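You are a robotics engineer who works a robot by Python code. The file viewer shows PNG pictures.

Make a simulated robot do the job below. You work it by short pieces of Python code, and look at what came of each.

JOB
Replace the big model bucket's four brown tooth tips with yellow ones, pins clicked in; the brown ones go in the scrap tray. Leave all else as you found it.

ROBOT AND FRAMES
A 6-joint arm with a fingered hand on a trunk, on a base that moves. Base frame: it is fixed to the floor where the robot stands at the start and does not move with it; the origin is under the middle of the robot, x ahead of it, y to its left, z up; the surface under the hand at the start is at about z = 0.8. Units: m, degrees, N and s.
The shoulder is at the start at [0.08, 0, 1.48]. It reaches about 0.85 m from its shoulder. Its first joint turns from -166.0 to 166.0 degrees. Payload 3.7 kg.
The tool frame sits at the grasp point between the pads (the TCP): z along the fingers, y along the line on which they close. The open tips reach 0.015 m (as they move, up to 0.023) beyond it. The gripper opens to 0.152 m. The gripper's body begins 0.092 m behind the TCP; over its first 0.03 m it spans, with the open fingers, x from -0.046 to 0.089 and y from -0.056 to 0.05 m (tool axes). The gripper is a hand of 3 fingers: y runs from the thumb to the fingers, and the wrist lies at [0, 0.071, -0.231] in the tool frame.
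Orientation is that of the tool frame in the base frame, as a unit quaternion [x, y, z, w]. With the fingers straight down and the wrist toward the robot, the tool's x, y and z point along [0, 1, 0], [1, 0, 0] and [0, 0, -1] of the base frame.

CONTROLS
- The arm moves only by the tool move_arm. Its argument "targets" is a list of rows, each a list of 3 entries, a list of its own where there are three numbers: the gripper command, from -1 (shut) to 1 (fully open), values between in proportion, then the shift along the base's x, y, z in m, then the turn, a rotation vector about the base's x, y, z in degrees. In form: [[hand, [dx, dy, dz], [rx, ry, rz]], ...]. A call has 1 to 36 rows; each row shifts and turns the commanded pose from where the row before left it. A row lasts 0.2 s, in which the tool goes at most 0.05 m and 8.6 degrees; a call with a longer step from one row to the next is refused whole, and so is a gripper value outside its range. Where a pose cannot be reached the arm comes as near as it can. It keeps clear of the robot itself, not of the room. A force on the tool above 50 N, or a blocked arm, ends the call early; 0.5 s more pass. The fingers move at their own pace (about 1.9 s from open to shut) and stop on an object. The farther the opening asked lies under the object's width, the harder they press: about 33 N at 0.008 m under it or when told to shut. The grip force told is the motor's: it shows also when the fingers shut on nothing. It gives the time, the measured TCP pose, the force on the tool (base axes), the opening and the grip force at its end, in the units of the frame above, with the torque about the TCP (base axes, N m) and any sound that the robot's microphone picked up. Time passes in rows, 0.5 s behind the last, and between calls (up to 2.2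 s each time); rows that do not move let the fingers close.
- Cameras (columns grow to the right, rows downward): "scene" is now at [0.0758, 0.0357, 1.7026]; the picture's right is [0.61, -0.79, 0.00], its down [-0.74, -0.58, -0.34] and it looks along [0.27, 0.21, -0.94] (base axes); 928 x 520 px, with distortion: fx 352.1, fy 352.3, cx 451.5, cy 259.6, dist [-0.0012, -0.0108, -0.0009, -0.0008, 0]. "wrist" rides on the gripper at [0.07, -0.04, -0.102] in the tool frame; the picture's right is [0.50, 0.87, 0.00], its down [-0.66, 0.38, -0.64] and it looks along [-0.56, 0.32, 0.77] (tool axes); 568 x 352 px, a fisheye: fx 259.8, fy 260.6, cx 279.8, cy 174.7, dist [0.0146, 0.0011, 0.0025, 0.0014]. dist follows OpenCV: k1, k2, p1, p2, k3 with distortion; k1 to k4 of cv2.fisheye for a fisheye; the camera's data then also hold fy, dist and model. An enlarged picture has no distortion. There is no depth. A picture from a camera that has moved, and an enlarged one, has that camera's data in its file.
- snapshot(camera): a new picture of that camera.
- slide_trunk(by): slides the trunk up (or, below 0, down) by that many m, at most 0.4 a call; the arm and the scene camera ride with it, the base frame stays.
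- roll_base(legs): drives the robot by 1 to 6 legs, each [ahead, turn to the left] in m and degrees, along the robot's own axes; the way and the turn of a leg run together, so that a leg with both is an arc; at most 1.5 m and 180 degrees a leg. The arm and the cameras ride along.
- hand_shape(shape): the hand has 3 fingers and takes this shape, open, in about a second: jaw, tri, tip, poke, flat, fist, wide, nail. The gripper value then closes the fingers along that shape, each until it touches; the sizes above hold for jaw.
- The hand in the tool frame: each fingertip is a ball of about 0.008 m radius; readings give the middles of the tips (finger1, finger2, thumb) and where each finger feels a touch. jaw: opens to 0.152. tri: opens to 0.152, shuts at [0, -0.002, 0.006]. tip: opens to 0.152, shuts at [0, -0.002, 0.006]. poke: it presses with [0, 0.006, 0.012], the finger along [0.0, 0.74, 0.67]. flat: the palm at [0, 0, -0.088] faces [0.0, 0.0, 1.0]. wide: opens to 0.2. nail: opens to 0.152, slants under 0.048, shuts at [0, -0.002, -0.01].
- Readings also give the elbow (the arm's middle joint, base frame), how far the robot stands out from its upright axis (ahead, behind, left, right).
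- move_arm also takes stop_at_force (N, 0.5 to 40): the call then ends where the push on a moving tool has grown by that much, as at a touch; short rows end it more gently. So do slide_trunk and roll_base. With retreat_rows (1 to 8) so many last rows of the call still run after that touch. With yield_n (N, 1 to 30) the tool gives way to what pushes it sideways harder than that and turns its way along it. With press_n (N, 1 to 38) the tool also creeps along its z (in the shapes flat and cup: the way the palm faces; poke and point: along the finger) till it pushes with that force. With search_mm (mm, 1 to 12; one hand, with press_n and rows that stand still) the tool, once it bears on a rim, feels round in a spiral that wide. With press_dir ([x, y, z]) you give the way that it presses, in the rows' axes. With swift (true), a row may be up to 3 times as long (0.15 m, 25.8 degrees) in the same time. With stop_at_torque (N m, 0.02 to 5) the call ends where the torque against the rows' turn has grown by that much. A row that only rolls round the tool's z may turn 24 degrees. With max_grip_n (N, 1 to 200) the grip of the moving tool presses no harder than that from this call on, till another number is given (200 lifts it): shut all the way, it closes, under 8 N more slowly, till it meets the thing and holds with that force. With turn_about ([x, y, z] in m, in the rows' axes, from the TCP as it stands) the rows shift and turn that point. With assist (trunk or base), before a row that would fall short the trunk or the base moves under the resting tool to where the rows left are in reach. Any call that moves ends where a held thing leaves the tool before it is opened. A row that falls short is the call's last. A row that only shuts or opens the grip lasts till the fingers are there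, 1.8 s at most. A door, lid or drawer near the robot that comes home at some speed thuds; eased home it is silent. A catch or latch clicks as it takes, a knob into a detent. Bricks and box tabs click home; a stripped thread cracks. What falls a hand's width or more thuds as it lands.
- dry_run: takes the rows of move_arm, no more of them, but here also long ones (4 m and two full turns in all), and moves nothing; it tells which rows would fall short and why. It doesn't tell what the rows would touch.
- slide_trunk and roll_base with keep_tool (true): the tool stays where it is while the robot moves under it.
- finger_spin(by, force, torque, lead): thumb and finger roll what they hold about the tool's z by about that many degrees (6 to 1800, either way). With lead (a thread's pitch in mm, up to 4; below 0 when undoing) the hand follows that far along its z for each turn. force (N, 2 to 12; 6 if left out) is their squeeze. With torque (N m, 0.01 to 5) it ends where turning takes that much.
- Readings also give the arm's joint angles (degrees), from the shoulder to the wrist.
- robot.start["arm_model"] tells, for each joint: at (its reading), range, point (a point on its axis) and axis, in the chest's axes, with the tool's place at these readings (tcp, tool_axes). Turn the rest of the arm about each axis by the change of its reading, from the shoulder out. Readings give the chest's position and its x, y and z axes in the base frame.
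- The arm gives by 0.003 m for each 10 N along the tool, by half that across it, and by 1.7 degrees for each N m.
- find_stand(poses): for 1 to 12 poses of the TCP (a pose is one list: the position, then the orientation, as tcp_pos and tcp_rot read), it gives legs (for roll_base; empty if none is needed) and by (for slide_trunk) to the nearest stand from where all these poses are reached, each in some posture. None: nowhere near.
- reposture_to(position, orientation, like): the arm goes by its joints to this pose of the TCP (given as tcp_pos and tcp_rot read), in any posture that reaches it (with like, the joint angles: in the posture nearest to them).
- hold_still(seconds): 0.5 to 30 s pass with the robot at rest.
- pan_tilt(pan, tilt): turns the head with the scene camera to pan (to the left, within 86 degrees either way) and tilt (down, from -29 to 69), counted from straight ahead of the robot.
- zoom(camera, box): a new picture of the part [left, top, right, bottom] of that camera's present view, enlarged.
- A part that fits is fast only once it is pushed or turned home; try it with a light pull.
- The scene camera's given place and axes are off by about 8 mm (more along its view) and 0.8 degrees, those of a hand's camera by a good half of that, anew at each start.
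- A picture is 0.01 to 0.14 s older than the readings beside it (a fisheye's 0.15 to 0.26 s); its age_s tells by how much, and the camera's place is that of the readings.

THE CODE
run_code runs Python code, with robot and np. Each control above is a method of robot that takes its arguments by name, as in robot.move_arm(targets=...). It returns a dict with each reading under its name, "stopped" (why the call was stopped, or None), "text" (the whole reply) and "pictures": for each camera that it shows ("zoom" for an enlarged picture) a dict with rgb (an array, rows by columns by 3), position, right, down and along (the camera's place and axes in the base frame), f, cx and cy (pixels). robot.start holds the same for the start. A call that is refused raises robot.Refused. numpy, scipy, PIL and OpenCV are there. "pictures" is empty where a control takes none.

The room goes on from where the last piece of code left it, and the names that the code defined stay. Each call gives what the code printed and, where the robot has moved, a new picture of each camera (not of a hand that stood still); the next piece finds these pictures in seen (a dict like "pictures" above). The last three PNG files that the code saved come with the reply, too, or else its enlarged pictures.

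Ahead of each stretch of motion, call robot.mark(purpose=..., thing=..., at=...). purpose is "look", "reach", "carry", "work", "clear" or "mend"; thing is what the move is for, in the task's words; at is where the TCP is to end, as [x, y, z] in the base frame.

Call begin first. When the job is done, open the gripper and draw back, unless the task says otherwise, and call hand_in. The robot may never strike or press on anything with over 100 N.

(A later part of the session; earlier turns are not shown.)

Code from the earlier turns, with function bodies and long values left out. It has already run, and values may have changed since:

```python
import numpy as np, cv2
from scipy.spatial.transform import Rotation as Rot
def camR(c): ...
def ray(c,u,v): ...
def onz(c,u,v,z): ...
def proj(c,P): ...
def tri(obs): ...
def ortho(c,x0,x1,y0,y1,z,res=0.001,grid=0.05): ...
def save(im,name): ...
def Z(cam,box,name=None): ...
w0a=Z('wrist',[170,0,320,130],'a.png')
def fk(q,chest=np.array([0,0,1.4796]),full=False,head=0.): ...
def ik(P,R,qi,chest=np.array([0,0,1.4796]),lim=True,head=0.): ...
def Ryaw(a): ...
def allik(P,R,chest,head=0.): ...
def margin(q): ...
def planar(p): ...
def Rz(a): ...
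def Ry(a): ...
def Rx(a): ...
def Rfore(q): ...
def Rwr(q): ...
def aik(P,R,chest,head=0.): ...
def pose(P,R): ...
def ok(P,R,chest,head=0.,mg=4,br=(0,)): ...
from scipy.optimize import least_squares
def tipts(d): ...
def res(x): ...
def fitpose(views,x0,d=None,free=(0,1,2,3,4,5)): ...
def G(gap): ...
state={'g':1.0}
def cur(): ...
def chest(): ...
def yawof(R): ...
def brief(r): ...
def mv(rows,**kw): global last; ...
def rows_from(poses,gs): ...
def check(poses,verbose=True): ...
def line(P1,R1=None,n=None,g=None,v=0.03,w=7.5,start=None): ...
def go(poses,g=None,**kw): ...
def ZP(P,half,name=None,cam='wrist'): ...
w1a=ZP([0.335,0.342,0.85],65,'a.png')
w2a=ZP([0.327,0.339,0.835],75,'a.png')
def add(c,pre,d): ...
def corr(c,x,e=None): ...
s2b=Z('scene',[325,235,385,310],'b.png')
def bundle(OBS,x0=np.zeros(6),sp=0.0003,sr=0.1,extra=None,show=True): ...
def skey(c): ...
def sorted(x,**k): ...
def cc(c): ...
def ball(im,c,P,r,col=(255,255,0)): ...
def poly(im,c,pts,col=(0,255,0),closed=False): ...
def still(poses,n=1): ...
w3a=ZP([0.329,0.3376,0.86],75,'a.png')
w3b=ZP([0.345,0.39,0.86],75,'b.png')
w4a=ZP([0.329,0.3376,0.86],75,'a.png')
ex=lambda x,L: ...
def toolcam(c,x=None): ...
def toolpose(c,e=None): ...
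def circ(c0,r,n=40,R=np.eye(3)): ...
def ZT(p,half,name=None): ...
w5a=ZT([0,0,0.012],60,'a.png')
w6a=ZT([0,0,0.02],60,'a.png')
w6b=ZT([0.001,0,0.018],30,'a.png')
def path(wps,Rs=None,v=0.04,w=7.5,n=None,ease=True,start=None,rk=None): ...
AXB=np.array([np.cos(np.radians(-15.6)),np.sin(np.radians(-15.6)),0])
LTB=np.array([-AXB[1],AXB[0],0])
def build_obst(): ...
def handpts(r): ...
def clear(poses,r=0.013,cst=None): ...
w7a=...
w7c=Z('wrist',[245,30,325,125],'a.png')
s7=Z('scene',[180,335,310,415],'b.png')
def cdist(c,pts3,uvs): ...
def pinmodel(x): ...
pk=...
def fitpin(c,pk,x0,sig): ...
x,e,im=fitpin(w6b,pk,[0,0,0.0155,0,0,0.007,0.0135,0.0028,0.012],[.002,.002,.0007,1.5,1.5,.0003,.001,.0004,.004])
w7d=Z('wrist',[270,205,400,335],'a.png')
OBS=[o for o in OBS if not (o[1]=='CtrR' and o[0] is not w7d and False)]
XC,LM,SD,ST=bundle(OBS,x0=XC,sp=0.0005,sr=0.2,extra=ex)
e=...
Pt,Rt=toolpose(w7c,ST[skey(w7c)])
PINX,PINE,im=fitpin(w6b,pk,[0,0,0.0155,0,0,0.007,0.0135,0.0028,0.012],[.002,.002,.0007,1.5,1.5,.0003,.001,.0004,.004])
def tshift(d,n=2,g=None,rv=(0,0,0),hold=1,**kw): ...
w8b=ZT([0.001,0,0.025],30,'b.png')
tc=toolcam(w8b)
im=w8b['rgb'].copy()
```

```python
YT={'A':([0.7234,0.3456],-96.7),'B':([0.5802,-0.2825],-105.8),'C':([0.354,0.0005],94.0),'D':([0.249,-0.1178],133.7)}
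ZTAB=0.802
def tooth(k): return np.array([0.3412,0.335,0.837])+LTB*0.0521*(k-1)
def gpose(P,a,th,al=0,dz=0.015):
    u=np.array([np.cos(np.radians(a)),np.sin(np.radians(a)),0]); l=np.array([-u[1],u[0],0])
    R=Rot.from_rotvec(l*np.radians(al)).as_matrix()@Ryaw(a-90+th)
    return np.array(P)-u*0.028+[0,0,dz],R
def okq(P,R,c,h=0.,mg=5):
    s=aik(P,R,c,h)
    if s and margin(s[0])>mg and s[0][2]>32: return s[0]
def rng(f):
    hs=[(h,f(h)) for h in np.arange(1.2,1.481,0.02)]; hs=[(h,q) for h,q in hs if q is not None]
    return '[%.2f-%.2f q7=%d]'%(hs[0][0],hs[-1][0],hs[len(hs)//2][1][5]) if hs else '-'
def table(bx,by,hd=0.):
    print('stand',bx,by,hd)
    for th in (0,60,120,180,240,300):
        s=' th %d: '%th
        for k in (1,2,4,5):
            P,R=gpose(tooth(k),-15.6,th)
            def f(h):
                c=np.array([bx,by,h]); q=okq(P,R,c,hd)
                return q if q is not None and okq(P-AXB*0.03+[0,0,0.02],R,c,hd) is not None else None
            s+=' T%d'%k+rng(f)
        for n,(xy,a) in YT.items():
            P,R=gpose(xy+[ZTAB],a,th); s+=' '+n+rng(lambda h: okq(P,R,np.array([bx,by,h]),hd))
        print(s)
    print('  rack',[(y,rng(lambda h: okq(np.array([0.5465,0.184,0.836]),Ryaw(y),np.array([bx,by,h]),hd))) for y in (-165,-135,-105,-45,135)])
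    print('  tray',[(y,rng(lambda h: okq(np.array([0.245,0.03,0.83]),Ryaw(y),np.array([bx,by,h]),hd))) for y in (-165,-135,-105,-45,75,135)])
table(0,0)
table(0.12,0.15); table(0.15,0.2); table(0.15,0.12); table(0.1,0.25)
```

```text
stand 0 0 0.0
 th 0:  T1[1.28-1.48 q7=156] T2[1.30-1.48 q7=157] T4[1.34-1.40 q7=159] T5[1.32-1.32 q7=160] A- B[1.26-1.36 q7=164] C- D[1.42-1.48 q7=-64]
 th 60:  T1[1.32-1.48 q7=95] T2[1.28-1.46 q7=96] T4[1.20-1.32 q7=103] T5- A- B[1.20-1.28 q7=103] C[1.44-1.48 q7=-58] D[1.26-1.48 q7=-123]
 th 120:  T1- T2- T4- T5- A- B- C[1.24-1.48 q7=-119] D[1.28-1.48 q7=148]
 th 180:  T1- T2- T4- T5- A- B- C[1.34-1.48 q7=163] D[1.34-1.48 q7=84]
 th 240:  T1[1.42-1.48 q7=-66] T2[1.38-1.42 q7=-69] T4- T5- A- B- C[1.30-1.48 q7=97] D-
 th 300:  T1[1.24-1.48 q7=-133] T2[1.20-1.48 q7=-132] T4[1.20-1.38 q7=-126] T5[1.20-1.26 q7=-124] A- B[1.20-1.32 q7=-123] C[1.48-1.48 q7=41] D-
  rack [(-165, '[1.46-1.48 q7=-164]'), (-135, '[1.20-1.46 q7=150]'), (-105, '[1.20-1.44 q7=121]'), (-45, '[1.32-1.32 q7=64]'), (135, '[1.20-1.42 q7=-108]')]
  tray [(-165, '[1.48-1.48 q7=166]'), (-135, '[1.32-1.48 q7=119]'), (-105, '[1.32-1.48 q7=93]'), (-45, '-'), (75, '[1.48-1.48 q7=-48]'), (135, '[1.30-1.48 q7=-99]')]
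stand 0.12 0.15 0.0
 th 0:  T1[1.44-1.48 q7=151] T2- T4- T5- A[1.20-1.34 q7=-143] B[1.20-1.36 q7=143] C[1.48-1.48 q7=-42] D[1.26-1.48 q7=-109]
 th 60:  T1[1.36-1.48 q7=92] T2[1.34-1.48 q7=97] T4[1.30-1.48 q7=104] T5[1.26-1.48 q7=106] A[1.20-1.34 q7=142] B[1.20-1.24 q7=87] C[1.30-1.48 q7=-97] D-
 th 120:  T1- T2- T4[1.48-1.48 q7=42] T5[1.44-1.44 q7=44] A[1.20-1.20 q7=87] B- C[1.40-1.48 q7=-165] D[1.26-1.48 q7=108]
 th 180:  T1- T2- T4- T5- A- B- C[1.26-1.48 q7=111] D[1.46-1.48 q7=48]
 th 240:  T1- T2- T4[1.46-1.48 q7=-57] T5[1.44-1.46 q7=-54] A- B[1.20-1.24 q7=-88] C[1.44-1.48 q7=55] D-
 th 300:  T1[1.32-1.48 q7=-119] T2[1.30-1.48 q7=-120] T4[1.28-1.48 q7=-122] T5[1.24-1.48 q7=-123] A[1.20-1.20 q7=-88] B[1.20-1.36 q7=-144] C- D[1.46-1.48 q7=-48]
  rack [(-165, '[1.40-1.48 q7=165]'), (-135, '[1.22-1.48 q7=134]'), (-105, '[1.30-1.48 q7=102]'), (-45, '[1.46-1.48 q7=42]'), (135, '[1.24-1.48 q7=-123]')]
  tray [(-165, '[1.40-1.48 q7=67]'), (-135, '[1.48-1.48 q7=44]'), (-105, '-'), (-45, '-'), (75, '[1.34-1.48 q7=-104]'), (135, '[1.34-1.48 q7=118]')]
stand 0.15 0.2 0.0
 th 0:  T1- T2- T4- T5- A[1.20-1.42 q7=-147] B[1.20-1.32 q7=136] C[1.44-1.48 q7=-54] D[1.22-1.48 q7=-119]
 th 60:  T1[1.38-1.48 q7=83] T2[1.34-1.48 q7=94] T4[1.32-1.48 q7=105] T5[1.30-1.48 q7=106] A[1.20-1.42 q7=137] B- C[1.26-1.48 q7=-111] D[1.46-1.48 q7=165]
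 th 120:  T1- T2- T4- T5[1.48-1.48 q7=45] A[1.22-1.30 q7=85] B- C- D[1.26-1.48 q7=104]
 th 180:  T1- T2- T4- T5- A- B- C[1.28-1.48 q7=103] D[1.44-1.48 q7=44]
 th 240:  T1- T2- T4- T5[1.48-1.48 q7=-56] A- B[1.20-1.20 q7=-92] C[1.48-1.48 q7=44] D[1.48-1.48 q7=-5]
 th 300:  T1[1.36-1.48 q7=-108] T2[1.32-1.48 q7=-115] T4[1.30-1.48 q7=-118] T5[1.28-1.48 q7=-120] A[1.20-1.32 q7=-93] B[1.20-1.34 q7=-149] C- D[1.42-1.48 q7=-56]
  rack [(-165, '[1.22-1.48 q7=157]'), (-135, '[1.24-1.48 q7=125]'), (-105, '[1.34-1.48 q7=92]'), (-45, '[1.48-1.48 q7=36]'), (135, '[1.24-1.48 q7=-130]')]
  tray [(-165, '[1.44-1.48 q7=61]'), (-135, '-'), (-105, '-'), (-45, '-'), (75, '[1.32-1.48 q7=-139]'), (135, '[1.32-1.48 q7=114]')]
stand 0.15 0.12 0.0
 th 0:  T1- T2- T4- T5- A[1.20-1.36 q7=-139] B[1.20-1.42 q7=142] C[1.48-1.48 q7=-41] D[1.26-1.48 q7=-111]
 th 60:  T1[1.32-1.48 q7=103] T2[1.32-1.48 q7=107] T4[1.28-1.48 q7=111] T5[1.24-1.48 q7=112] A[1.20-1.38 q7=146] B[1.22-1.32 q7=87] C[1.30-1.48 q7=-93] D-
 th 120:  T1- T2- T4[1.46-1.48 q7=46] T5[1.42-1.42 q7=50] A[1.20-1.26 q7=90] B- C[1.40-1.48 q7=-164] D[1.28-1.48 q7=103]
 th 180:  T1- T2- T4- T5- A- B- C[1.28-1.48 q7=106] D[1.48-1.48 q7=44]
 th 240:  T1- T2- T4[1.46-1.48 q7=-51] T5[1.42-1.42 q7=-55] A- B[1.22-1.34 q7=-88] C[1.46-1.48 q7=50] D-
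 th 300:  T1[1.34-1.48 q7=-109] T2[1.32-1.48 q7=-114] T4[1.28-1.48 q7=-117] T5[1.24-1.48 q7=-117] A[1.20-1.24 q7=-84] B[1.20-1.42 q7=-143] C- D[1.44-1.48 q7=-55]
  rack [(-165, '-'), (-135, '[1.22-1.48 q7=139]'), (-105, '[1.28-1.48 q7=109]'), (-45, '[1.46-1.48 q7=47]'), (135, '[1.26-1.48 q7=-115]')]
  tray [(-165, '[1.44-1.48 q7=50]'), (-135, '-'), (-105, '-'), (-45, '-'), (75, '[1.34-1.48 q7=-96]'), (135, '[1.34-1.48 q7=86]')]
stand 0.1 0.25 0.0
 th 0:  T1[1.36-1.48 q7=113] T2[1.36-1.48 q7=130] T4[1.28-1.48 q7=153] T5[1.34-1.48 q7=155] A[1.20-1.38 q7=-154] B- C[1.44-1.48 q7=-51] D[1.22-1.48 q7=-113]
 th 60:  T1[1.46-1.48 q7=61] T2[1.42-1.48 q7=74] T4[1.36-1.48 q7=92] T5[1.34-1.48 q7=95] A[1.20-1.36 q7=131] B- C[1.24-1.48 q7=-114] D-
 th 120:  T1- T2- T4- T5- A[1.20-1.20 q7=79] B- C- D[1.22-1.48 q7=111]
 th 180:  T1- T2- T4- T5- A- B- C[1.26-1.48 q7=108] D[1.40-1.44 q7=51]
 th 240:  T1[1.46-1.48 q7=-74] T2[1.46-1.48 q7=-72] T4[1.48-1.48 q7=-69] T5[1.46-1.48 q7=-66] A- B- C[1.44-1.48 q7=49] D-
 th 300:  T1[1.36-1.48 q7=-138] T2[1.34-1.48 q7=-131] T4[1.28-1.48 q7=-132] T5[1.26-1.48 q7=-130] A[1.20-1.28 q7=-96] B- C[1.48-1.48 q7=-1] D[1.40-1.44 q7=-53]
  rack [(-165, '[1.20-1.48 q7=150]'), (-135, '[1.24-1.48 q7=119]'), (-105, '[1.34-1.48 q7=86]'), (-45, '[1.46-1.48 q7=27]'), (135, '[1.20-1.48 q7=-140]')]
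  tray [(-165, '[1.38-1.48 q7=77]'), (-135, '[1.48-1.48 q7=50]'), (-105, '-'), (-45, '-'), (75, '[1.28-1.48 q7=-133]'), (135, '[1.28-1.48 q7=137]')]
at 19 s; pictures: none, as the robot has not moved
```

```python
last=robot.slide_trunk(by=-0.04,keep_tool=True); brief(last)
w9b=ZT([0.001,0,0.025],30,'b.png')
w9c=Z('wrist',[250,40,330,135],'a.png')
```

```text
t 20.2 P [0.5464, 0.1849, 0.8576] yaw -105.40 z [-0.    -0.002 -1.   ] F [-0.5, 0.0, 0.0] T [0.03, 0.02, -0.02] gap 0.01 ff 22.1 stop: None
   tips [[0.0112, 0.0068, 0.0047], [-0.0078, 0.005, 0.0052], [0.0003, -0.0118, 0.0056]] q [-14.7, 32.5, 0.0, 46.4, 38.8, -62.2, 106.8] chest [0.0009, -0.0009, 1.4413]
   > touch: [[0.0079, 0.003, 0.0041], [-0.0042, 0.002, 0.0045], [0.001, -0.0078, 0.0061]]
at 20 s; pictures: scene, wrist, b.png, a.png
```

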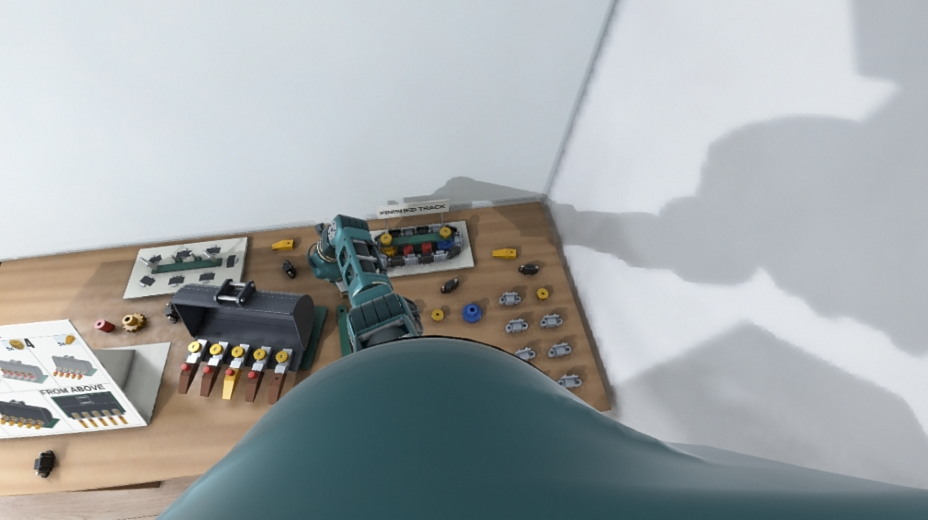

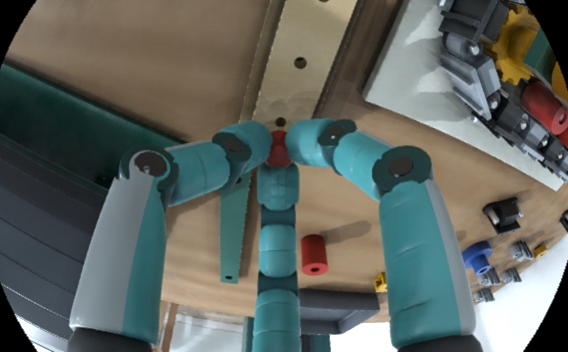

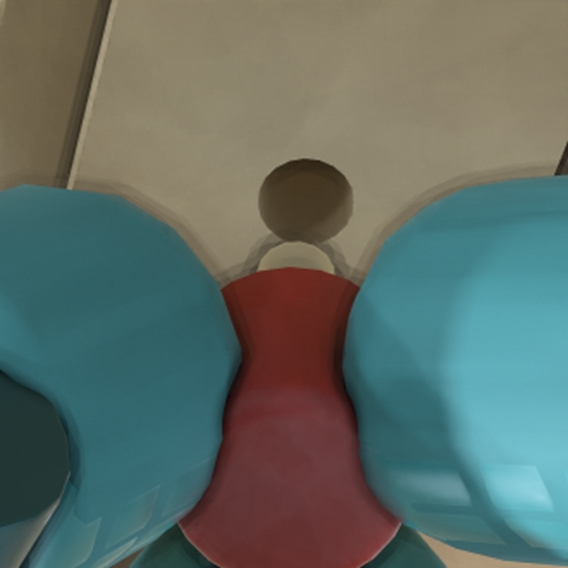

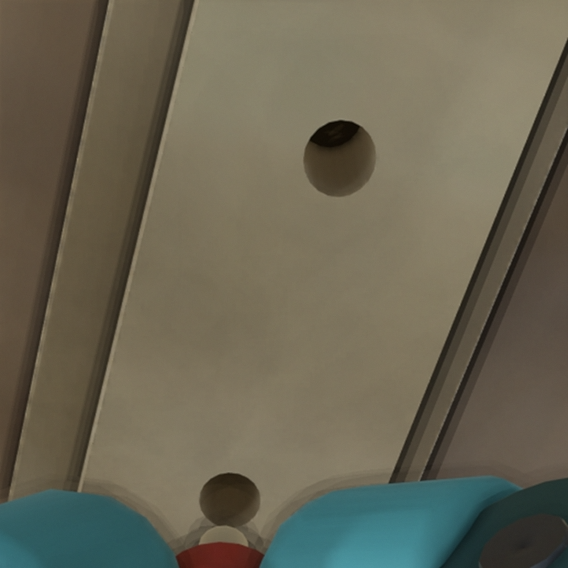

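```python
tc=toolcam(w9c)
from scipy.optimize import brentq
def rackz(tc,a,b,sp=0.037): return brentq(lambda z: np.linalg.norm(onz(tc,*a,z)-onz(tc,*b,z))-sp,0.0,0.12)
z=rackz(tc,(230,498.5),(339.5,158)); H=onz(toolcam(w9b),306,200.5,z); print(z,H,onz(tc,230,498.5,z),toolpose(w9b)[0])
pk2=dict(sh=[(257,270),(265,252),(295,241),(322,250),(335,273)],bot=[(221,289),(250,273),(288,267),(325,273),(358,287)],top=[(178,524),(196,557),(400,524),(376,558)])
x,e,im=fitpin(w9b,pk2,[0,0,0.0155,0,0,0.007,0.014,0.0028,0.012],[.002,.002,.0007,1.5,1.5,.0002,.0004,.0004,.003])
print((H-e)*1000)
```

```text
0.036542824306927624 [0.002  0.0011 0.0365] [0.002  0.0011 0.0365] [0.5446 0.1855 0.8588]
pin [ 1.6   0.37 15.41 -0.47  0.58  7.02 14.51  2.63 10.79] end [ 1.7055  0.4601 26.1984] rms 0.6984241305962171
[ 0.2464  0.6261 10.3444]
at 20 s; pictures: none, as the robot has not moved
```

```python
P,R=cur(); d=R@np.array([0.0004,0.0005,0])
rows=[[-1,[float(d[0]),float(d[1]),-0.004],[0,0,0]]]+[[-1,[0,0,-s],[0,0,0]] for s in (0.004,0.003,0.003,0.003,0.002,0.002,0.0015,0.0015)]
r=mv(rows,stop_at_force=3)
w10=ZT([0.001,0,0.015],45,'a.png'); print(toolpose(w10)[0])
```

```text
t 22.6 P [0.5483, 0.1855, 0.8333] yaw -105.40 z [ 0.002 -0.    -1.   ] F [-1.6, 0.7, 1.5] T [0.05, -0.01, 0.0] gap 0.0103 ff 22.6 stop: None
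   tips [[0.0112, 0.0068, 0.0047], [-0.0078, 0.005, 0.0052], [-0.0002, -0.0116, 0.005]] q [-14.7, 35.6, 0.0, 35.4, 41.8, -56.3, 100.8] chest [0.0001, -0.0001, 1.4388]
   > touch: [[0.0082, 0.0028, 0.0051], [-0.0036, 0.0019, 0.0046], [0.0019, -0.0079, 0.0059]]
   > joints allow a turn about the tool's z of: [40.0, -10.0]
[0.5449 0.186  0.8349]
at 23 s; pictures: scene, wrist, a.png
```

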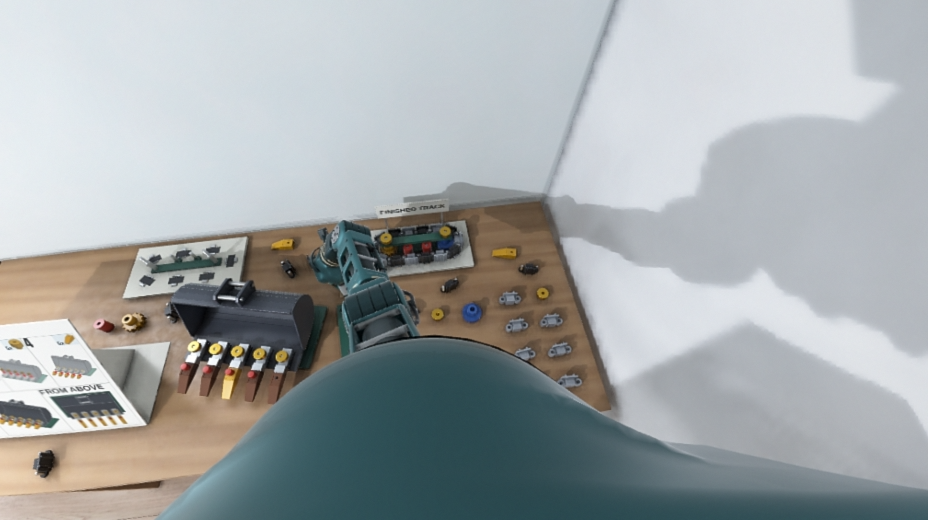

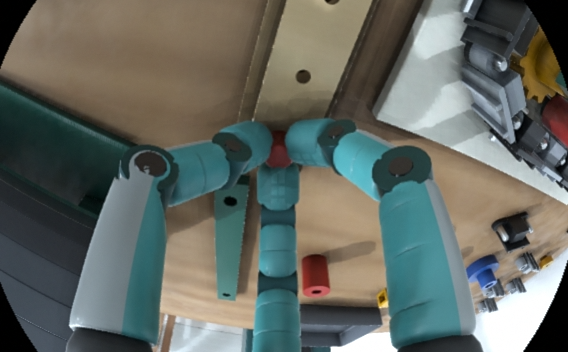

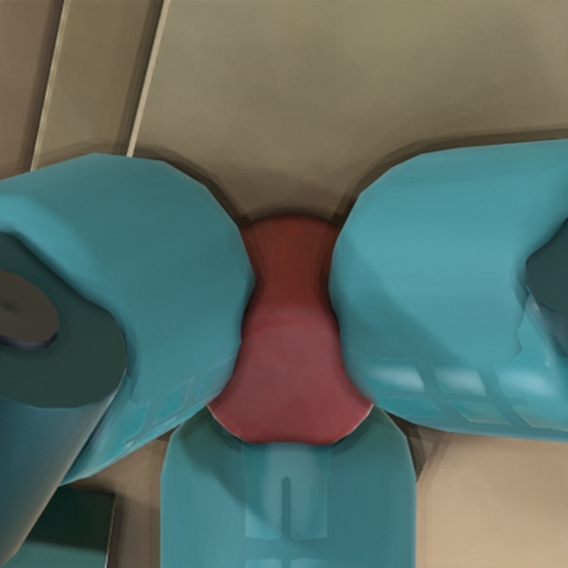

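```python
w10c=Z('wrist',[265,0,360,100],'a.png')
w10d=Z('wrist',[195,180,345,320],'b.png')
RKP=toolpose(w10)[0].copy(); RKT=np.array(last['tcp_pos'])
s10=Z('scene',[180,335,310,415],'c.png')
```

```text
at 23 s; pictures: a.png, b.png, c.png
```

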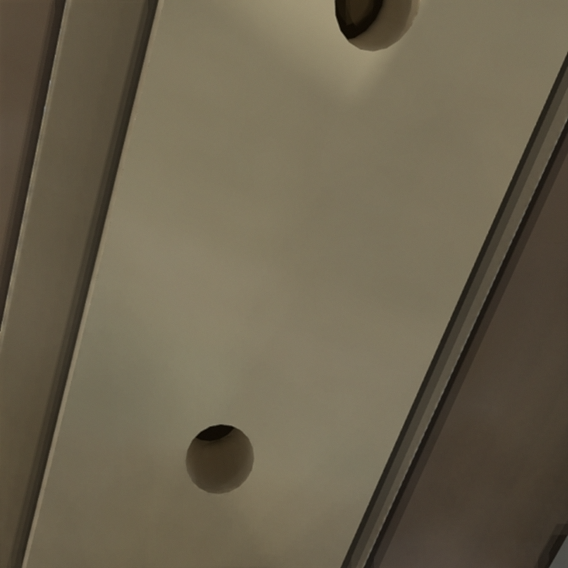

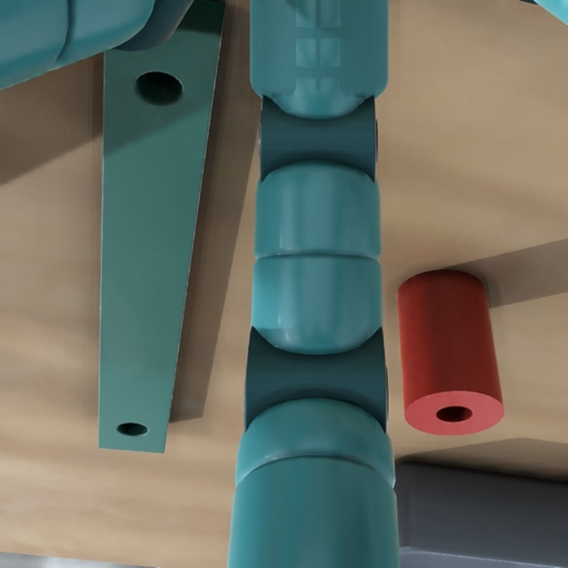

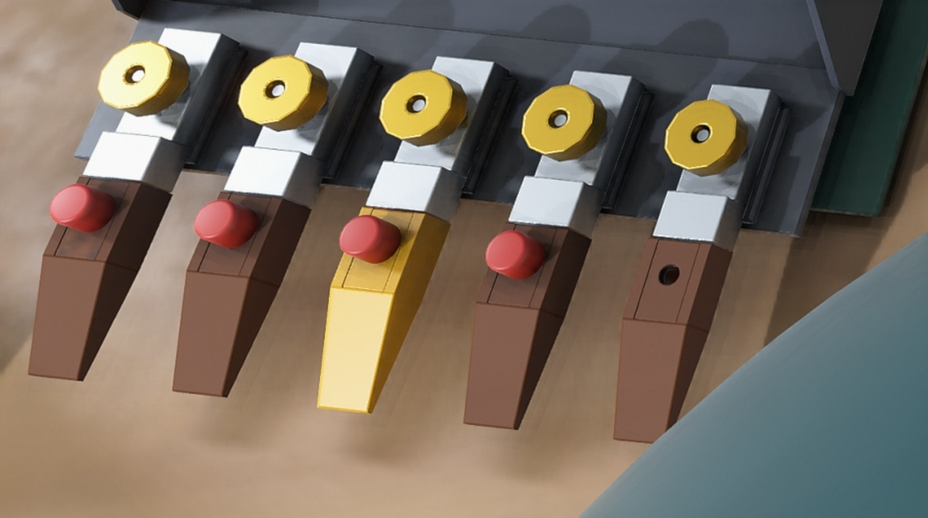

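```python
add(w10c,'R',dict(h2=(220,458.5))); add(w9c,'R',dict(h1=(230,498.5),h2=(339.5,158))); add(w10d,'',dict(gb=(132,429),red=(455,413)))
OBS=[o for o in OBS if not (o[0] is w3b and o[1]=='2nut')]
XC,LM,SD,ST=bundle(OBS,x0=XC,sp=0.0005,sr=0.2,extra=ex)
for n in LM:
    if n[0] in 'R1' or n in ('red','gb','CbrL','CbrR','Chole','2nut','3nut'): print(n,LM[n],SD[n])
OFFS=[toolpose(p)[0]-p['tcp_pos'] for p in (w0a,w1a,w2a,w3a,w4a,w5a,w6a,w7a,w8b,w9b,w10)]
print(np.array(OFFS)*1000); OFF=np.mean(OFFS,0)
def cur():
    c=robot.snapshot(camera='wrist')['pictures']['wrist']; P,R=toolpose(c)
    return 0.5*(P+np.array(last['tcp_pos'])+OFF),R
def axes(a): u=np.array([np.cos(np.radians(a)),np.sin(np.radians(a)),0]); return u,np.array([-u[1],u[0],0])
def grip(Pb,a,th,back=0.027,side=0.0062,dz=0.0165):
    u,l=axes(a); sg=1 if th in (60,180,300) else -1
    return np.array(Pb)-u*back+l*side*sg+[0,0,dz],Ryaw(a-90+th)
tf=(LM['1tfL']+LM['1tfR'])/2; T1b=tf+AXB*0.0272-[0,0,0.0176]; print('T1',T1b)
Pg,Rg=grip(T1b,-15.6,60); print(Pg,yawof(Rg))
P,R=cur()
ps=path([P+[0,0,0.03],[0.50,0.175,0.915],[0.40,0.20,0.925],[0.335,0.29,0.91],Pg+[0,0,0.03]],Rg,rk=[0,0.05,0.3,0.75,1]); check(ps); clear(ps,0.03); print(len(ps))
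```

```text
mount mm [1.6552 1.4366 7.6704] deg [-0.2558 -0.2797 -0.2804] sd [0.4607 0.7866 0.9394] [0.1578 0.1603 0.1515] rms 0.6595488307124342
  station ('s', 0.49, -0.09, -0.87, 0.1, -0.01, 1.71) True [2.3263 1.6299 8.1011] [-0.032   0.136  -0.1195]
  station (0.337, 0.395, 1.045) False [ 0.0723 -0.0084  0.374 ] [-0.1593  0.0791 -0.364 ]
  station (0.373, 0.414, 1.029) False [ 0.0794 -0.0259 -0.2494] [ 0.0157 -0.0825  0.0813]
  station (0.403, 0.359, 0.995) False [-0.1461  0.1426  0.2703] [0.2159 0.2642 0.8176]
  station (0.406, 0.356, 0.987) False [-0.0334  0.6915 -0.4611] [-0.1071 -0.067  -0.2656]
  station (0.407, 0.358, 0.972) False [ 0.7031 -0.5686 -0.379 ] [-0.0508 -0.0924 -0.1565]
  station (0.408, 0.359, 1.006) False [-0.6981 -0.1583  0.4008] [-0.0483  0.0527  0.0437]
  station (0.622, 0.203, 0.977) False [-0.2271 -0.0743  0.1226] [ 0.0531  0.0224 -0.0671]
  station (0.623, 0.205, 0.961) False [ 0.3878  0.3545 -0.202 ] [ 0.0372 -0.0329  0.0174]
  station (0.623, 0.206, 0.937) False [-0.1354 -0.3296 -0.0082] [-0.0046 -0.0813 -0.0988]
1adFL [0.3452 0.3451 0.8554] [0.0004 0.0004 0.001 ]
1adFR [0.3393 0.3242 0.8556] [0.0004 0.0004 0.001 ]
1adRL [0.3603 0.3411 0.8558] [0.0004 0.0004 0.0011]
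1adRR [0.3547 0.3201 0.8546] [0.0004 0.0004 0.0012]
1bfL [0.3183 0.353  0.8369] [0.0006 0.0006 0.0021]
1brL [0.3449 0.3456 0.8381] [0.0004 0.0004 0.0011]
1lip [0.3423 0.3021 0.836 ] [0.0004 0.0004 0.0011]
1nut [0.3747 0.3255 0.866 ] [0.0004 0.0004 0.0011]
1pL [0.2809 0.361  0.8377] [0.0027 0.0005 0.0033]
1pR [0.2768 0.3436 0.8385] [0.0006 0.0005 0.0011]
1tfL [0.3184 0.3533 0.8552] [0.0004 0.0004 0.001 ]
1tfR [0.3122 0.3315 0.8553] [0.0004 0.0004 0.001 ]
2nut [0.389  0.3756 0.8664] [0.0004 0.0004 0.0011]
3nut [0.4031 0.4257 0.8664] [0.0005 0.0006 0.0013]
CbrL [ 0.342  -0.0003  0.8022] [0.0012 0.0012 0.0015]
CbrR [0.3651 0.0015 0.8023] [0.0012 0.0012 0.0015]
Chole [ 0.3541 -0.0105  0.82  ] [0.0012 0.0012 0.0015]
Rh1 [0.5461 0.1842 0.821 ] [0.0008 0.0005 0.0015]
Rh2 [0.5831 0.1832 0.8201] [0.0007 0.0005 0.0018]
gb [0.3278 0.1917 0.8121] [0.001  0.0009 0.0014]
red [0.4148 0.1165 0.8354] [0.0009 0.0006 0.0012]
[[-1.9001 -0.0347  1.6238]
 [-2.9225  0.086   0.4747]
 [-1.1265 -0.1279  0.7705]
 [-1.7992 -0.3001  1.1014]
 [-1.9067  0.2289  1.9369]
 [-0.7087  0.3577  0.2328]
 [-0.6097  0.5748  0.8035]
 [-0.9105  1.1975 -0.354 ]
 [-1.7912  0.6303  1.1854]
 [-1.8299  0.5736  1.2066]
 [-3.4059  0.4786  1.6444]]
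T1 [0.3415 0.3351 0.8376]
[0.3172 0.3483 0.8541] -45.599999999999994
q min [-46.   8.  37.  36. -95.  94.] max [-14.  35. 100.  41. -57. 117.] max step [ 5.  6. 18.  2. 10.  5.] margin 20.1
clearance (np.float64(0.0213), 0, 5, array([0.581, 0.15 , 0.864]), array([0.58, 0.12, 0.85]))
14
at 23 s; pictures: none, as the robot has not moved
```

```python
Pg,Rg=grip(T1b,-15.6,60,side=0.007)
P,R=cur()
ps=path([P+[0,0,0.03],[0.50,0.175,0.915],[0.40,0.20,0.925],[0.335,0.29,0.91],Pg+[0,0,0.028]],Rg,rk=[0,0.05,0.3,0.75,1])
robot.mark(purpose='clear',thing='red pin, left in the pin block',at=list(P+[0,0,0.03]))
mv([[G(0.028),[0,0,0],[0,0,0]]],max_grip_n=200)
w11=ZT([0.001,0,0.015],45,'c.png')
robot.mark(purpose='reach',thing='first brown tooth tip',at=list(Pg))
go(still(ps,2),[G(0.028)]*3+[G(0.052)]*(len(ps)-2))
w12=ZP(T1b-AXB*0.018+[0,0,0.01],80,'a.png')
s12=Z('scene',[335,260,375,310],'b.png')
```

```text
t 24.1 P [0.5481, 0.1858, 0.833] yaw -105.40 z [ 0.002 -0.002 -1.   ] F [-0.5, 0.9, 2.2] T [0.01, -0.04, 0.0] gap 0.0316 ff 0.0 stop: None
   tips [[0.0213, 0.0124, 0.0053], [-0.0208, 0.0121, 0.0063], [-0.0002, -0.0232, 0.0059]] q [-14.8, 35.6, 0.0, 35.5, 41.7, -56.2, 100.9] chest [0.0001, 0.0002, 1.4388]
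   > mean force: [-0.52, -0.22, 2.33]
   > touch: [[0.0218, 0.0096, 0.0151], -, -]
   > joints allow a turn about the tool's z of: [40.0, -10.0]
t 27.2 P [0.3176, 0.3491, 0.8802] yaw -45.69 z [ 0.002 -0.004 -1.   ] F [0.5, 1.6, 0.4] T [-0.01, -0.02, 0.01] gap 0.0512 ff 0.0 stop: None
   tips [[0.0299, 0.0172, 0.0057], [-0.0299, 0.0171, 0.006], [0.0002, -0.034, 0.0062]] q [-46.2, 20.3, 0.0, 73.0, 39.7, -91.4, 93.5] chest [0.0005, -0.0001, 1.4388]
   > mean force: [-0.32, -0.06, 0.13]
   > joints allow a turn about the tool's z of: [70.0, -60.0]
at 27 s; pictures: scene, wrist, c.png, a.png, b.png
```

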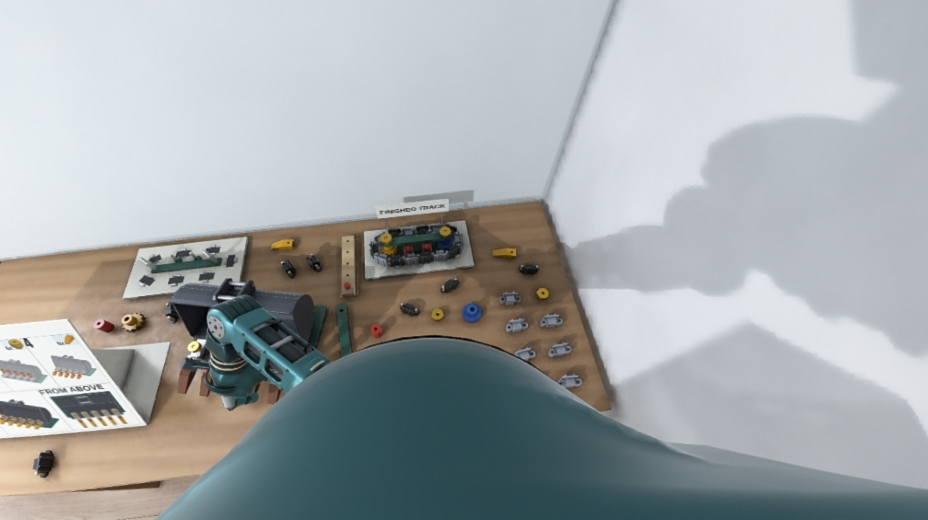

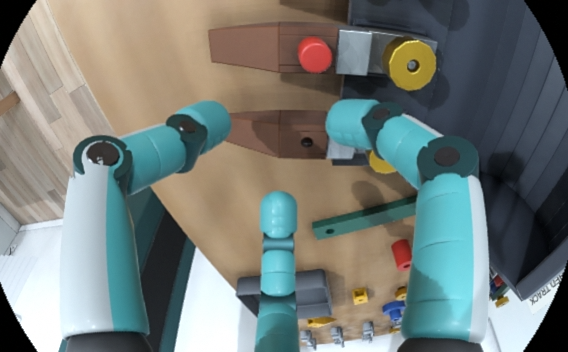

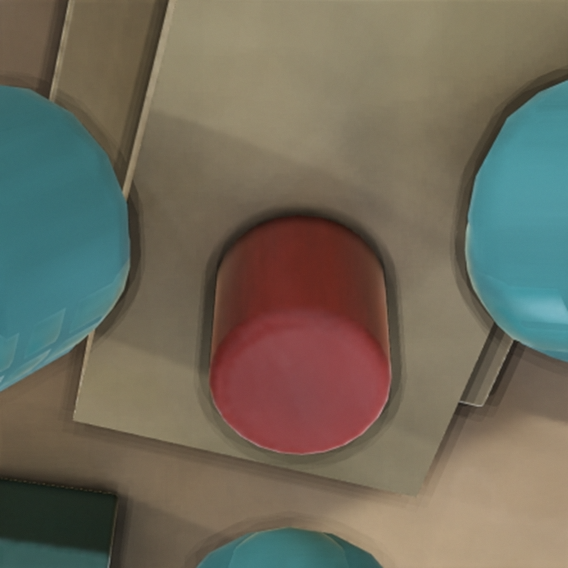

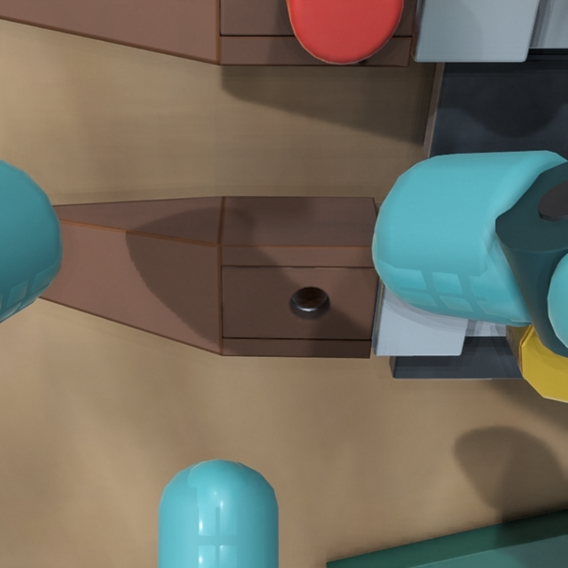

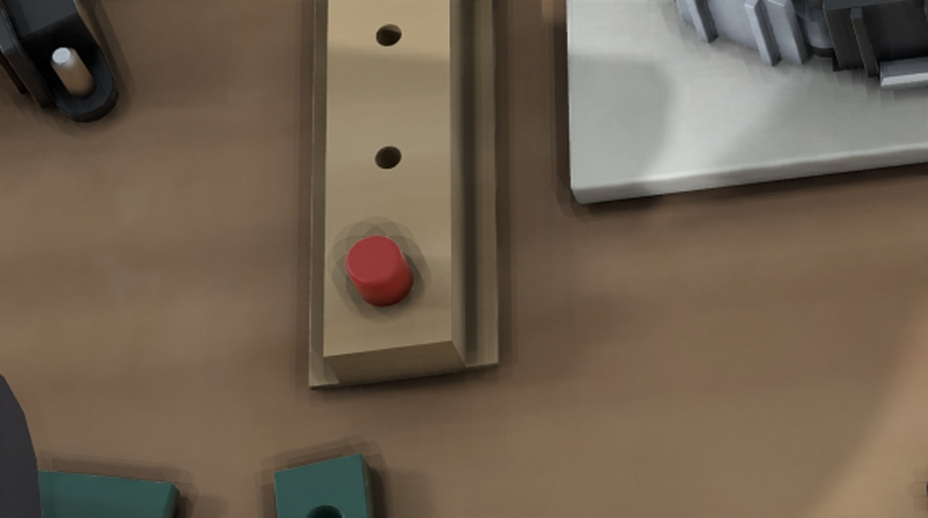

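```python
from scipy.ndimage import map_coordinates,gaussian_filter
DIM=dict(Ls=0.0272,W=0.0226,H=0.0176,Lt=0.0376,Wp=0.018,zp=0.002,xh=0.0115,ys=0.0071,rh=0.0035,zw=0.0035)
def tipV(D):
    Ls,W,H,Lt,Wp,zp=[D[k] for k in ('Ls','W','H','Lt','Wp','zp')]; V={}
    for s,n in ((1,'L'),(-1,'R')):
        V['tr'+n]=(0,s*W/2,H); V['br'+n]=(0,s*W/2,0); V['tf'+n]=(-Ls,s*W/2,H); V['bf'+n]=(-Ls,s*W/2,0)
        V['p'+n]=(-Ls-Lt,s*Wp/2,zp); V['q'+n]=(-Ls-Lt,s*Wp/2,0); V['sr'+n]=(0,s*D['ys'],H); V['sf'+n]=(-Ls,s*D['ys'],H)
    V['hole']=(-D['xh'],0,H)
    return {k:np.array(v,float) for k,v in V.items()}
FN=dict(top=((0,0,1),'trL'),bot=((0,0,-1),'brL'),L=((0,1,0),'trL'),R=((0,-1,0),'trR'),rear=((1,0,0),'trL'),sl=((-0.38,0,0.92),'tfL'),wL=((-0.06,1,0),'tfL'),wR=((-0.06,-1,0),'tfR'),fr=((-1,0,0),'pL'))
ED=[('trL','trR','top','rear'),('tfL','tfR','top','sl'),('pL','pR','sl','sl'),('brL','brR','rear','rear')]
for n in 'LR':
    ED+=[('tr'+n,'tf'+n,'top',n),('br'+n,'bf'+n,n,n),('tr'+n,'br'+n,'rear',n),('tf'+n,'p'+n,'sl','w'+n),('bf'+n,'q'+n,'w'+n,'w'+n),('sr'+n,'sf'+n,'top','top')]
def PR(x): return Rz(x[3])@Ry(x[4])@Rx(x[5])
FLIP=np.diag([1.,-1,-1])
def upcam(c):
    """picture as a camera in the hand's 'up' frame: x = tool x, y = -tool y, z = -tool z"""
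    t=toolcam(c); d=dict(t)
    for k in ('position','right','down','along'): d[k]=FLIP@t[k]
    return d
def prep(c):
    if 'lab' not in c:
        rgb=c['rgb'].astype(np.float32); lab=cv2.cvtColor(rgb/255,cv2.COLOR_RGB2Lab)
        c['lab']=np.dstack([gaussian_filter(lab[...,k],0.8) for k in range(3)])
        teal=(lab[...,1]<-7)&(lab[...,2]<6); red=(lab[...,1]>28)&(lab[...,2]<45)
        c['mask']=cv2.dilate(cv2.morphologyEx((teal|red).astype(np.uint8),cv2.MORPH_OPEN,np.ones((3,3))),np.ones((7,7)))>0
    return c
def findedges(c,cam,segs,rad,step=7):
    prep(c); out=[]; Hh,Ww=c['mask'].shape; s=np.arange(-rad,rad+0.01,0.5)
    for key,A,B,kind in segs:
        a,b=proj(cam,[A,B]); L=np.linalg.norm(b-a)
        if L<15 or L>5000: continue
        t=(b-a)/L; n=np.array([-t[1],t[0]])
        for u in np.arange(6,L-5,step):
            p=a+t*u; pts=p+np.outer(s,n)
            if pts.min()<3 or pts[:,0].max()>Ww-4 or pts[:,1].max()>Hh-4: continue
            if c['mask'][np.round(pts[:,1]).astype(int),np.round(pts[:,0]).astype(int)].any(): continue
            prof=np.mean([[map_coordinates(c['lab'][...,k],[pts[:,1]+t[1]*o,pts[:,0]+t[0]*o],order=1) for k in range(3)] for o in (-2,0,2)],0)
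            if kind=='dark': g=np.r_[0,0,0,prof[0,6:]+prof[0,:-6]-2*prof[0,3:-3],0,0,0]/3
            else: g=np.r_[0,np.linalg.norm(prof[:,2:]-prof[:,:-2],axis=0),0]
            w=g*np.exp(-0.5*(s/(rad*0.9))**2); k=w.argmax()
            if g[k]<0.8 or k<2 or k>len(s)-3: continue
            dd=g[k-1]-2*g[k]+g[k+1]; off=np.clip(0.5*(g[k-1]-g[k+1])/dd,-1,1) if dd<0 else 0
            out.append((key,p+n*(s[k]+0.5*off)))
    return out
def tipsegs(x,D,cam,skip=()):
    V=tipV(D); R=PR(x); o=R.T@(np.array(cam['position'])-x[:3]); vis={}
    for f,(n,v) in FN.items(): d=o-V[v]; vis[f]=np.dot(n,d)/np.linalg.norm(d)>0.03
    return [((a,b),R@V[a]+x[:3],R@V[b]+x[:3],'dark' if a[0]=='s' else 'edge') for a,b,f,g in ED if (vis[f] or vis[g]) and (a,b) not in skip]
def linedist(cam,A,B,uv):
    a,b=proj(cam,[A,B]); t=(b-a)/np.linalg.norm(b-a); return (uv-a)@np.array([-t[1],t[0]])
def fittip(views,x0,sig=(.005,.005,.005,5,3,3),D=None,fd=(),rads=(14,8,4,3),skip=(),name=None,prior=None):
    D=dict(DIM if D is None else D); D0=dict(D); x=np.array(x0,float); xp=x.copy() if prior is None else np.array(prior,float); sig=np.array(sig,float)
    for rad in rads:
        grp=[]
        for c,cam in views:
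            g={}
            for k,uv in findedges(c,cam,tipsegs(x,D,cam,skip),rad): g.setdefault(k,[]).append(uv)
            grp.append({k:np.array(v) for k,v in g.items()})
        def f(y):
            DD=dict(D); DD.update(zip(fd,y[6:])); V=tipV(DD); R=PR(y); o=[]
            for (c,cam),g in zip(views,grp):
                for (a,b),uv in g.items():
                    r=linedist(cam,R@V[a]+y[:3],R@V[b]+y[:3],uv); o.append(r/(1+(r/1.0)**2)**0.35/2.0)
            return np.concatenate(o+[(y[:6]-xp)/sig,(y[6:]-np.array([D0[k] for k in fd]))/0.001])
        s=least_squares(f,np.r_[x,[D[k] for k in fd]],x_scale=np.r_[[.001]*3,[1]*3,[.001]*len(fd)]); x=s.x[:6]; D.update(zip(fd,s.x[6:]))
    sd=np.sqrt(np.diag(np.linalg.inv(s.jac.T@s.jac)))
    print('tip mm',(x[:3]*1000).round(2),'yaw,pitch,roll',x[3:].round(2),'sd',(sd[:3]*1000).round(2),sd[3:6].round(2),'n',len(s.fun),'rms %.2f'%(2*np.sqrt(np.mean(s.fun**2))),{k:round(D[k]*1000,2) for k in fd})
    if name:
        ims=[]
        for (c,cam),g in zip(views,grp):
            k=1.6 if len(views)==1 else 1.0
            im=cv2.resize(c['rgb'],None,fx=k,fy=k,interpolation=cv2.INTER_CUBIC); cm=scaled(cam,k)
            for key,A,B,kind in tipsegs(x,D,cam): poly(im,cm,[A,B],(0,255,0))
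            poly(im,cm,circ(PR(x)@tipV(D)['hole']+x[:3],D['rh'],R=PR(x)))
            for uv in g.values():
                for p in uv: cv2.circle(im,tuple(np.round((p+0.5)*k-0.5).astype(int).tolist()),1,(255,0,255),-1)
            ims.append(im)
        save(np.hstack(ims),name)
    return x,D
def scaled(cam,k): d=dict(cam); d.update(f=cam['f']*k,cx=(cam['cx']+0.5)*k-0.5,cy=(cam['cy']+0.5)*k-0.5); return d
def w2u(Pb,a,c):
    """world pose of an upright tip -> pose in the hand's up frame at picture c"""
    P,R=toolpose(c); U=R@FLIP; M=U.T@Rz(a)
    return np.r_[U.T@(np.array(Pb)-P),Rot.from_matrix(M).as_euler('ZYX',degrees=True)]
def u2w(x,c):
    P,R=toolpose(c); U=R@FLIP
    return np.r_[P+U@x[:3],Rot.from_matrix(U@PR(x)).as_euler('ZYX',degrees=True)]
x0=w2u(T1b,-15.6,w12); print(x0)
x,_=fittip([(w12,upcam(w12))],x0,name='a.png'); print(u2w(x,w12))
vs=[(c,cc(c)) for c in (w0a,w1a,w2a,w4a)]
xw,D=fittip(vs,np.r_[T1b,-15.6,0,0],fd=('Ls','W','H','Lt','Wp','zp','ys'),name='b.png',skip=[('trL','trR'),('brL','brR'),('trR','brR')])
```

```text
[  0.0085  -0.0282  -0.0439 -59.8645   0.1221   0.063 ]
tip mm [ 11.31 -27.3  -40.03] yaw,pitch,roll [-59.13  -2.    -0.51] sd [0.26 0.13 0.4 ] [0.33 0.53 0.28] n 207 rms 0.43 {}
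[  0.3429   0.3377   0.8415 -14.8591  -2.1228  -0.5784]
tip mm [342.19 334.86 838.12] yaw,pitch,roll [-15.64  -1.44  -0.49] sd [0.3  0.1  0.42] [0.15 0.55 0.29] n 631 rms 0.55 {'Ls': np.float64(27.27), 'W': np.float64(23.05), 'H': np.float64(18.16), 'Lt': np.float64(38.03), 'Wp': np.float64(18.32), 'zp': np.float64(2.39), 'ys': np.float64(7.5)}
at 27 s; pictures: a.png
```

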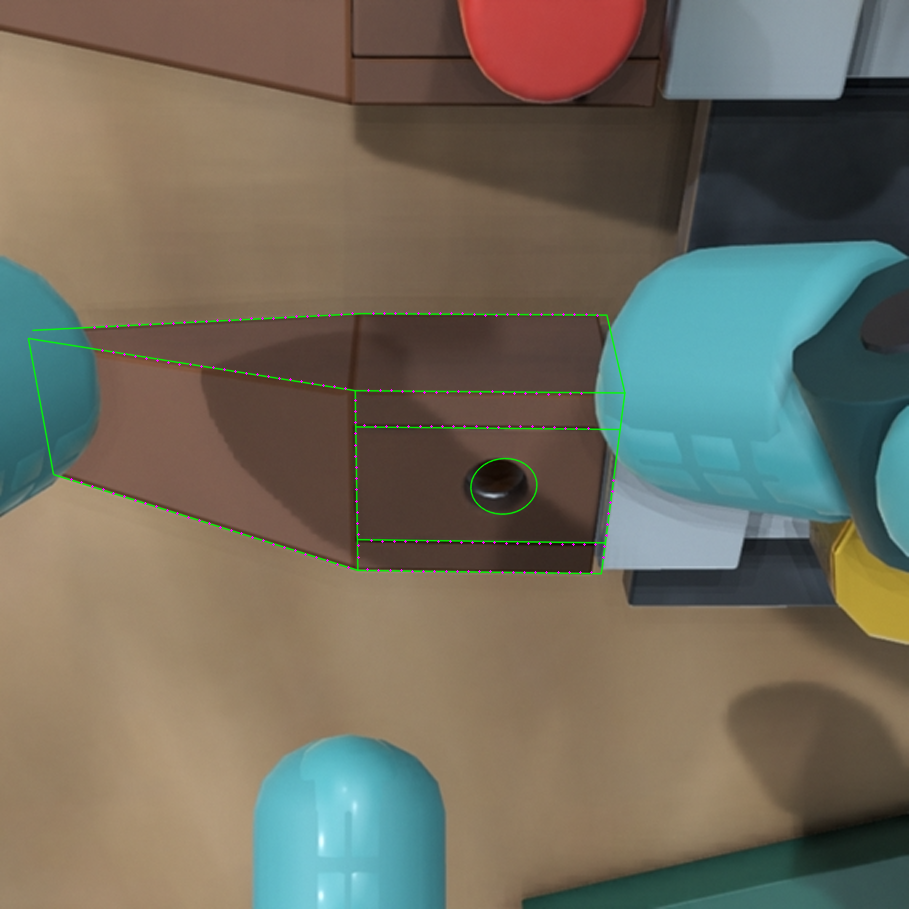

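```python
DIM.update({k:float(D[k]) for k in ('Ls','W','H','Lt','Wp','zp','ys')}); DIM['xh']=0.0117; DIM['rh']=0.0035
T1b=np.array([0.3420,0.3349,0.8378])
x0=w2u(T1b,-15.6,w12)
x,_=fittip([(w12,upcam(w12))],x0,sig=(.002,.002,.001,2,2,1),name='a.png'); print(u2w(x,w12))
def ugrip(x,th,back=0.027,side=0.0065,dz=0.0165):
    """shift (tool axes) and yaw turn that bring the hand to its grip on a tip seen at x (up frame)"""
    u,l=axes(x[3]); sg=1 if th in (60,180,300) else -1
    p=x[:3]-u*back+l*side*sg+[0,0,dz]
    return FLIP@p,(x[3]+th+180)%360-180
print(ugrip(x,60,side=0.007))
```

```text
tip mm [  9.29 -28.26 -44.04] yaw,pitch,roll [-59.61  -1.29  -0.29] sd [0.3  0.14 0.43] [0.35 0.53 0.27] n 204 rms 0.42 {}
[  0.3421   0.3356   0.8375 -15.3449  -1.413   -0.3546]
(array([0.0017, 0.0014, 0.0275]), np.float64(0.3889751383658506))
at 27 s; pictures: a.png
```

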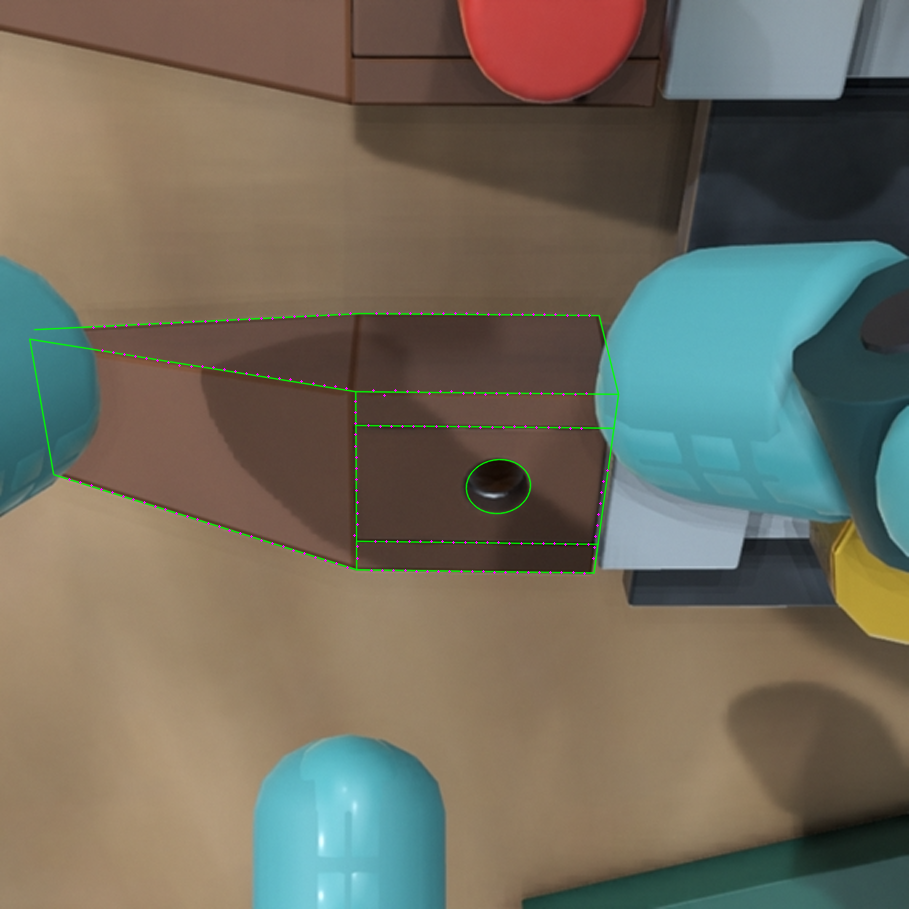

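```python
def descend(d,dyaw=0.,g=None,first=0.008,step=0.005,hold=1,**kw):
    P,R=cur(); D=R@np.array(d); g=state['g'] if g is None else g
    tot=-D[2]; rows=[[g,[float(D[0]),float(D[1]),-first],[0,0,float(dyaw)]]]
    n=max(1,int(np.ceil((tot-first)/step)))
    rows+=[[g,[0,0,-float(tot-first)/n],[0,0,0]]]*n+[[g,[0,0,0],[0,0,0]]]*hold
    return mv(rows,**kw)
d,dy=ugrip(x,60,side=0.007)
descend(d,dy*0.6,first=0.005,stop_at_force=4)
w13=ZT([0.004,0.004,0.008],85,'b.png')
x,_=fittip([(w13,upcam(w13))],w2u(T1b,-15.6,w13),sig=(.002,.002,.001,2,2,1),name='a.png'); print(u2w(x,w13),ugrip(x,60,side=0.007))
```

```text
t 28.9 P [0.3212, 0.3488, 0.8527] yaw -45.69 z [ 0.002 -0.004 -1.   ] F [0.6, -0.9, 0.4] T [0.01, 0.02, 0.01] gap 0.0512 ff 0.0 stop: None
   tips [[0.0299, 0.0172, 0.0057], [-0.0299, 0.0171, 0.006], [0.0002, -0.034, 0.0062]] q [-45.9, 21.4, 0.0, 65.2, 39.9, -86.3, 89.0] chest [0.0006, 0.0002, 1.4388]
   > joints allow a turn about the tool's z of: [70.0, -90.0]
tip mm [  7.45 -26.09 -16.54] yaw,pitch,roll [-59.59  -1.42  -0.45] sd [0.3  0.15 0.37] [0.36 0.4  0.25] n 229 rms 0.59 {}
[  0.344    0.3354   0.8374 -15.4113  -1.5594  -0.5926] (array([-0.0002, -0.0007,  0.    ]), np.float64(0.40995165435685976))
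at 29 s; pictures: scene, wrist, b.png, a.png
```

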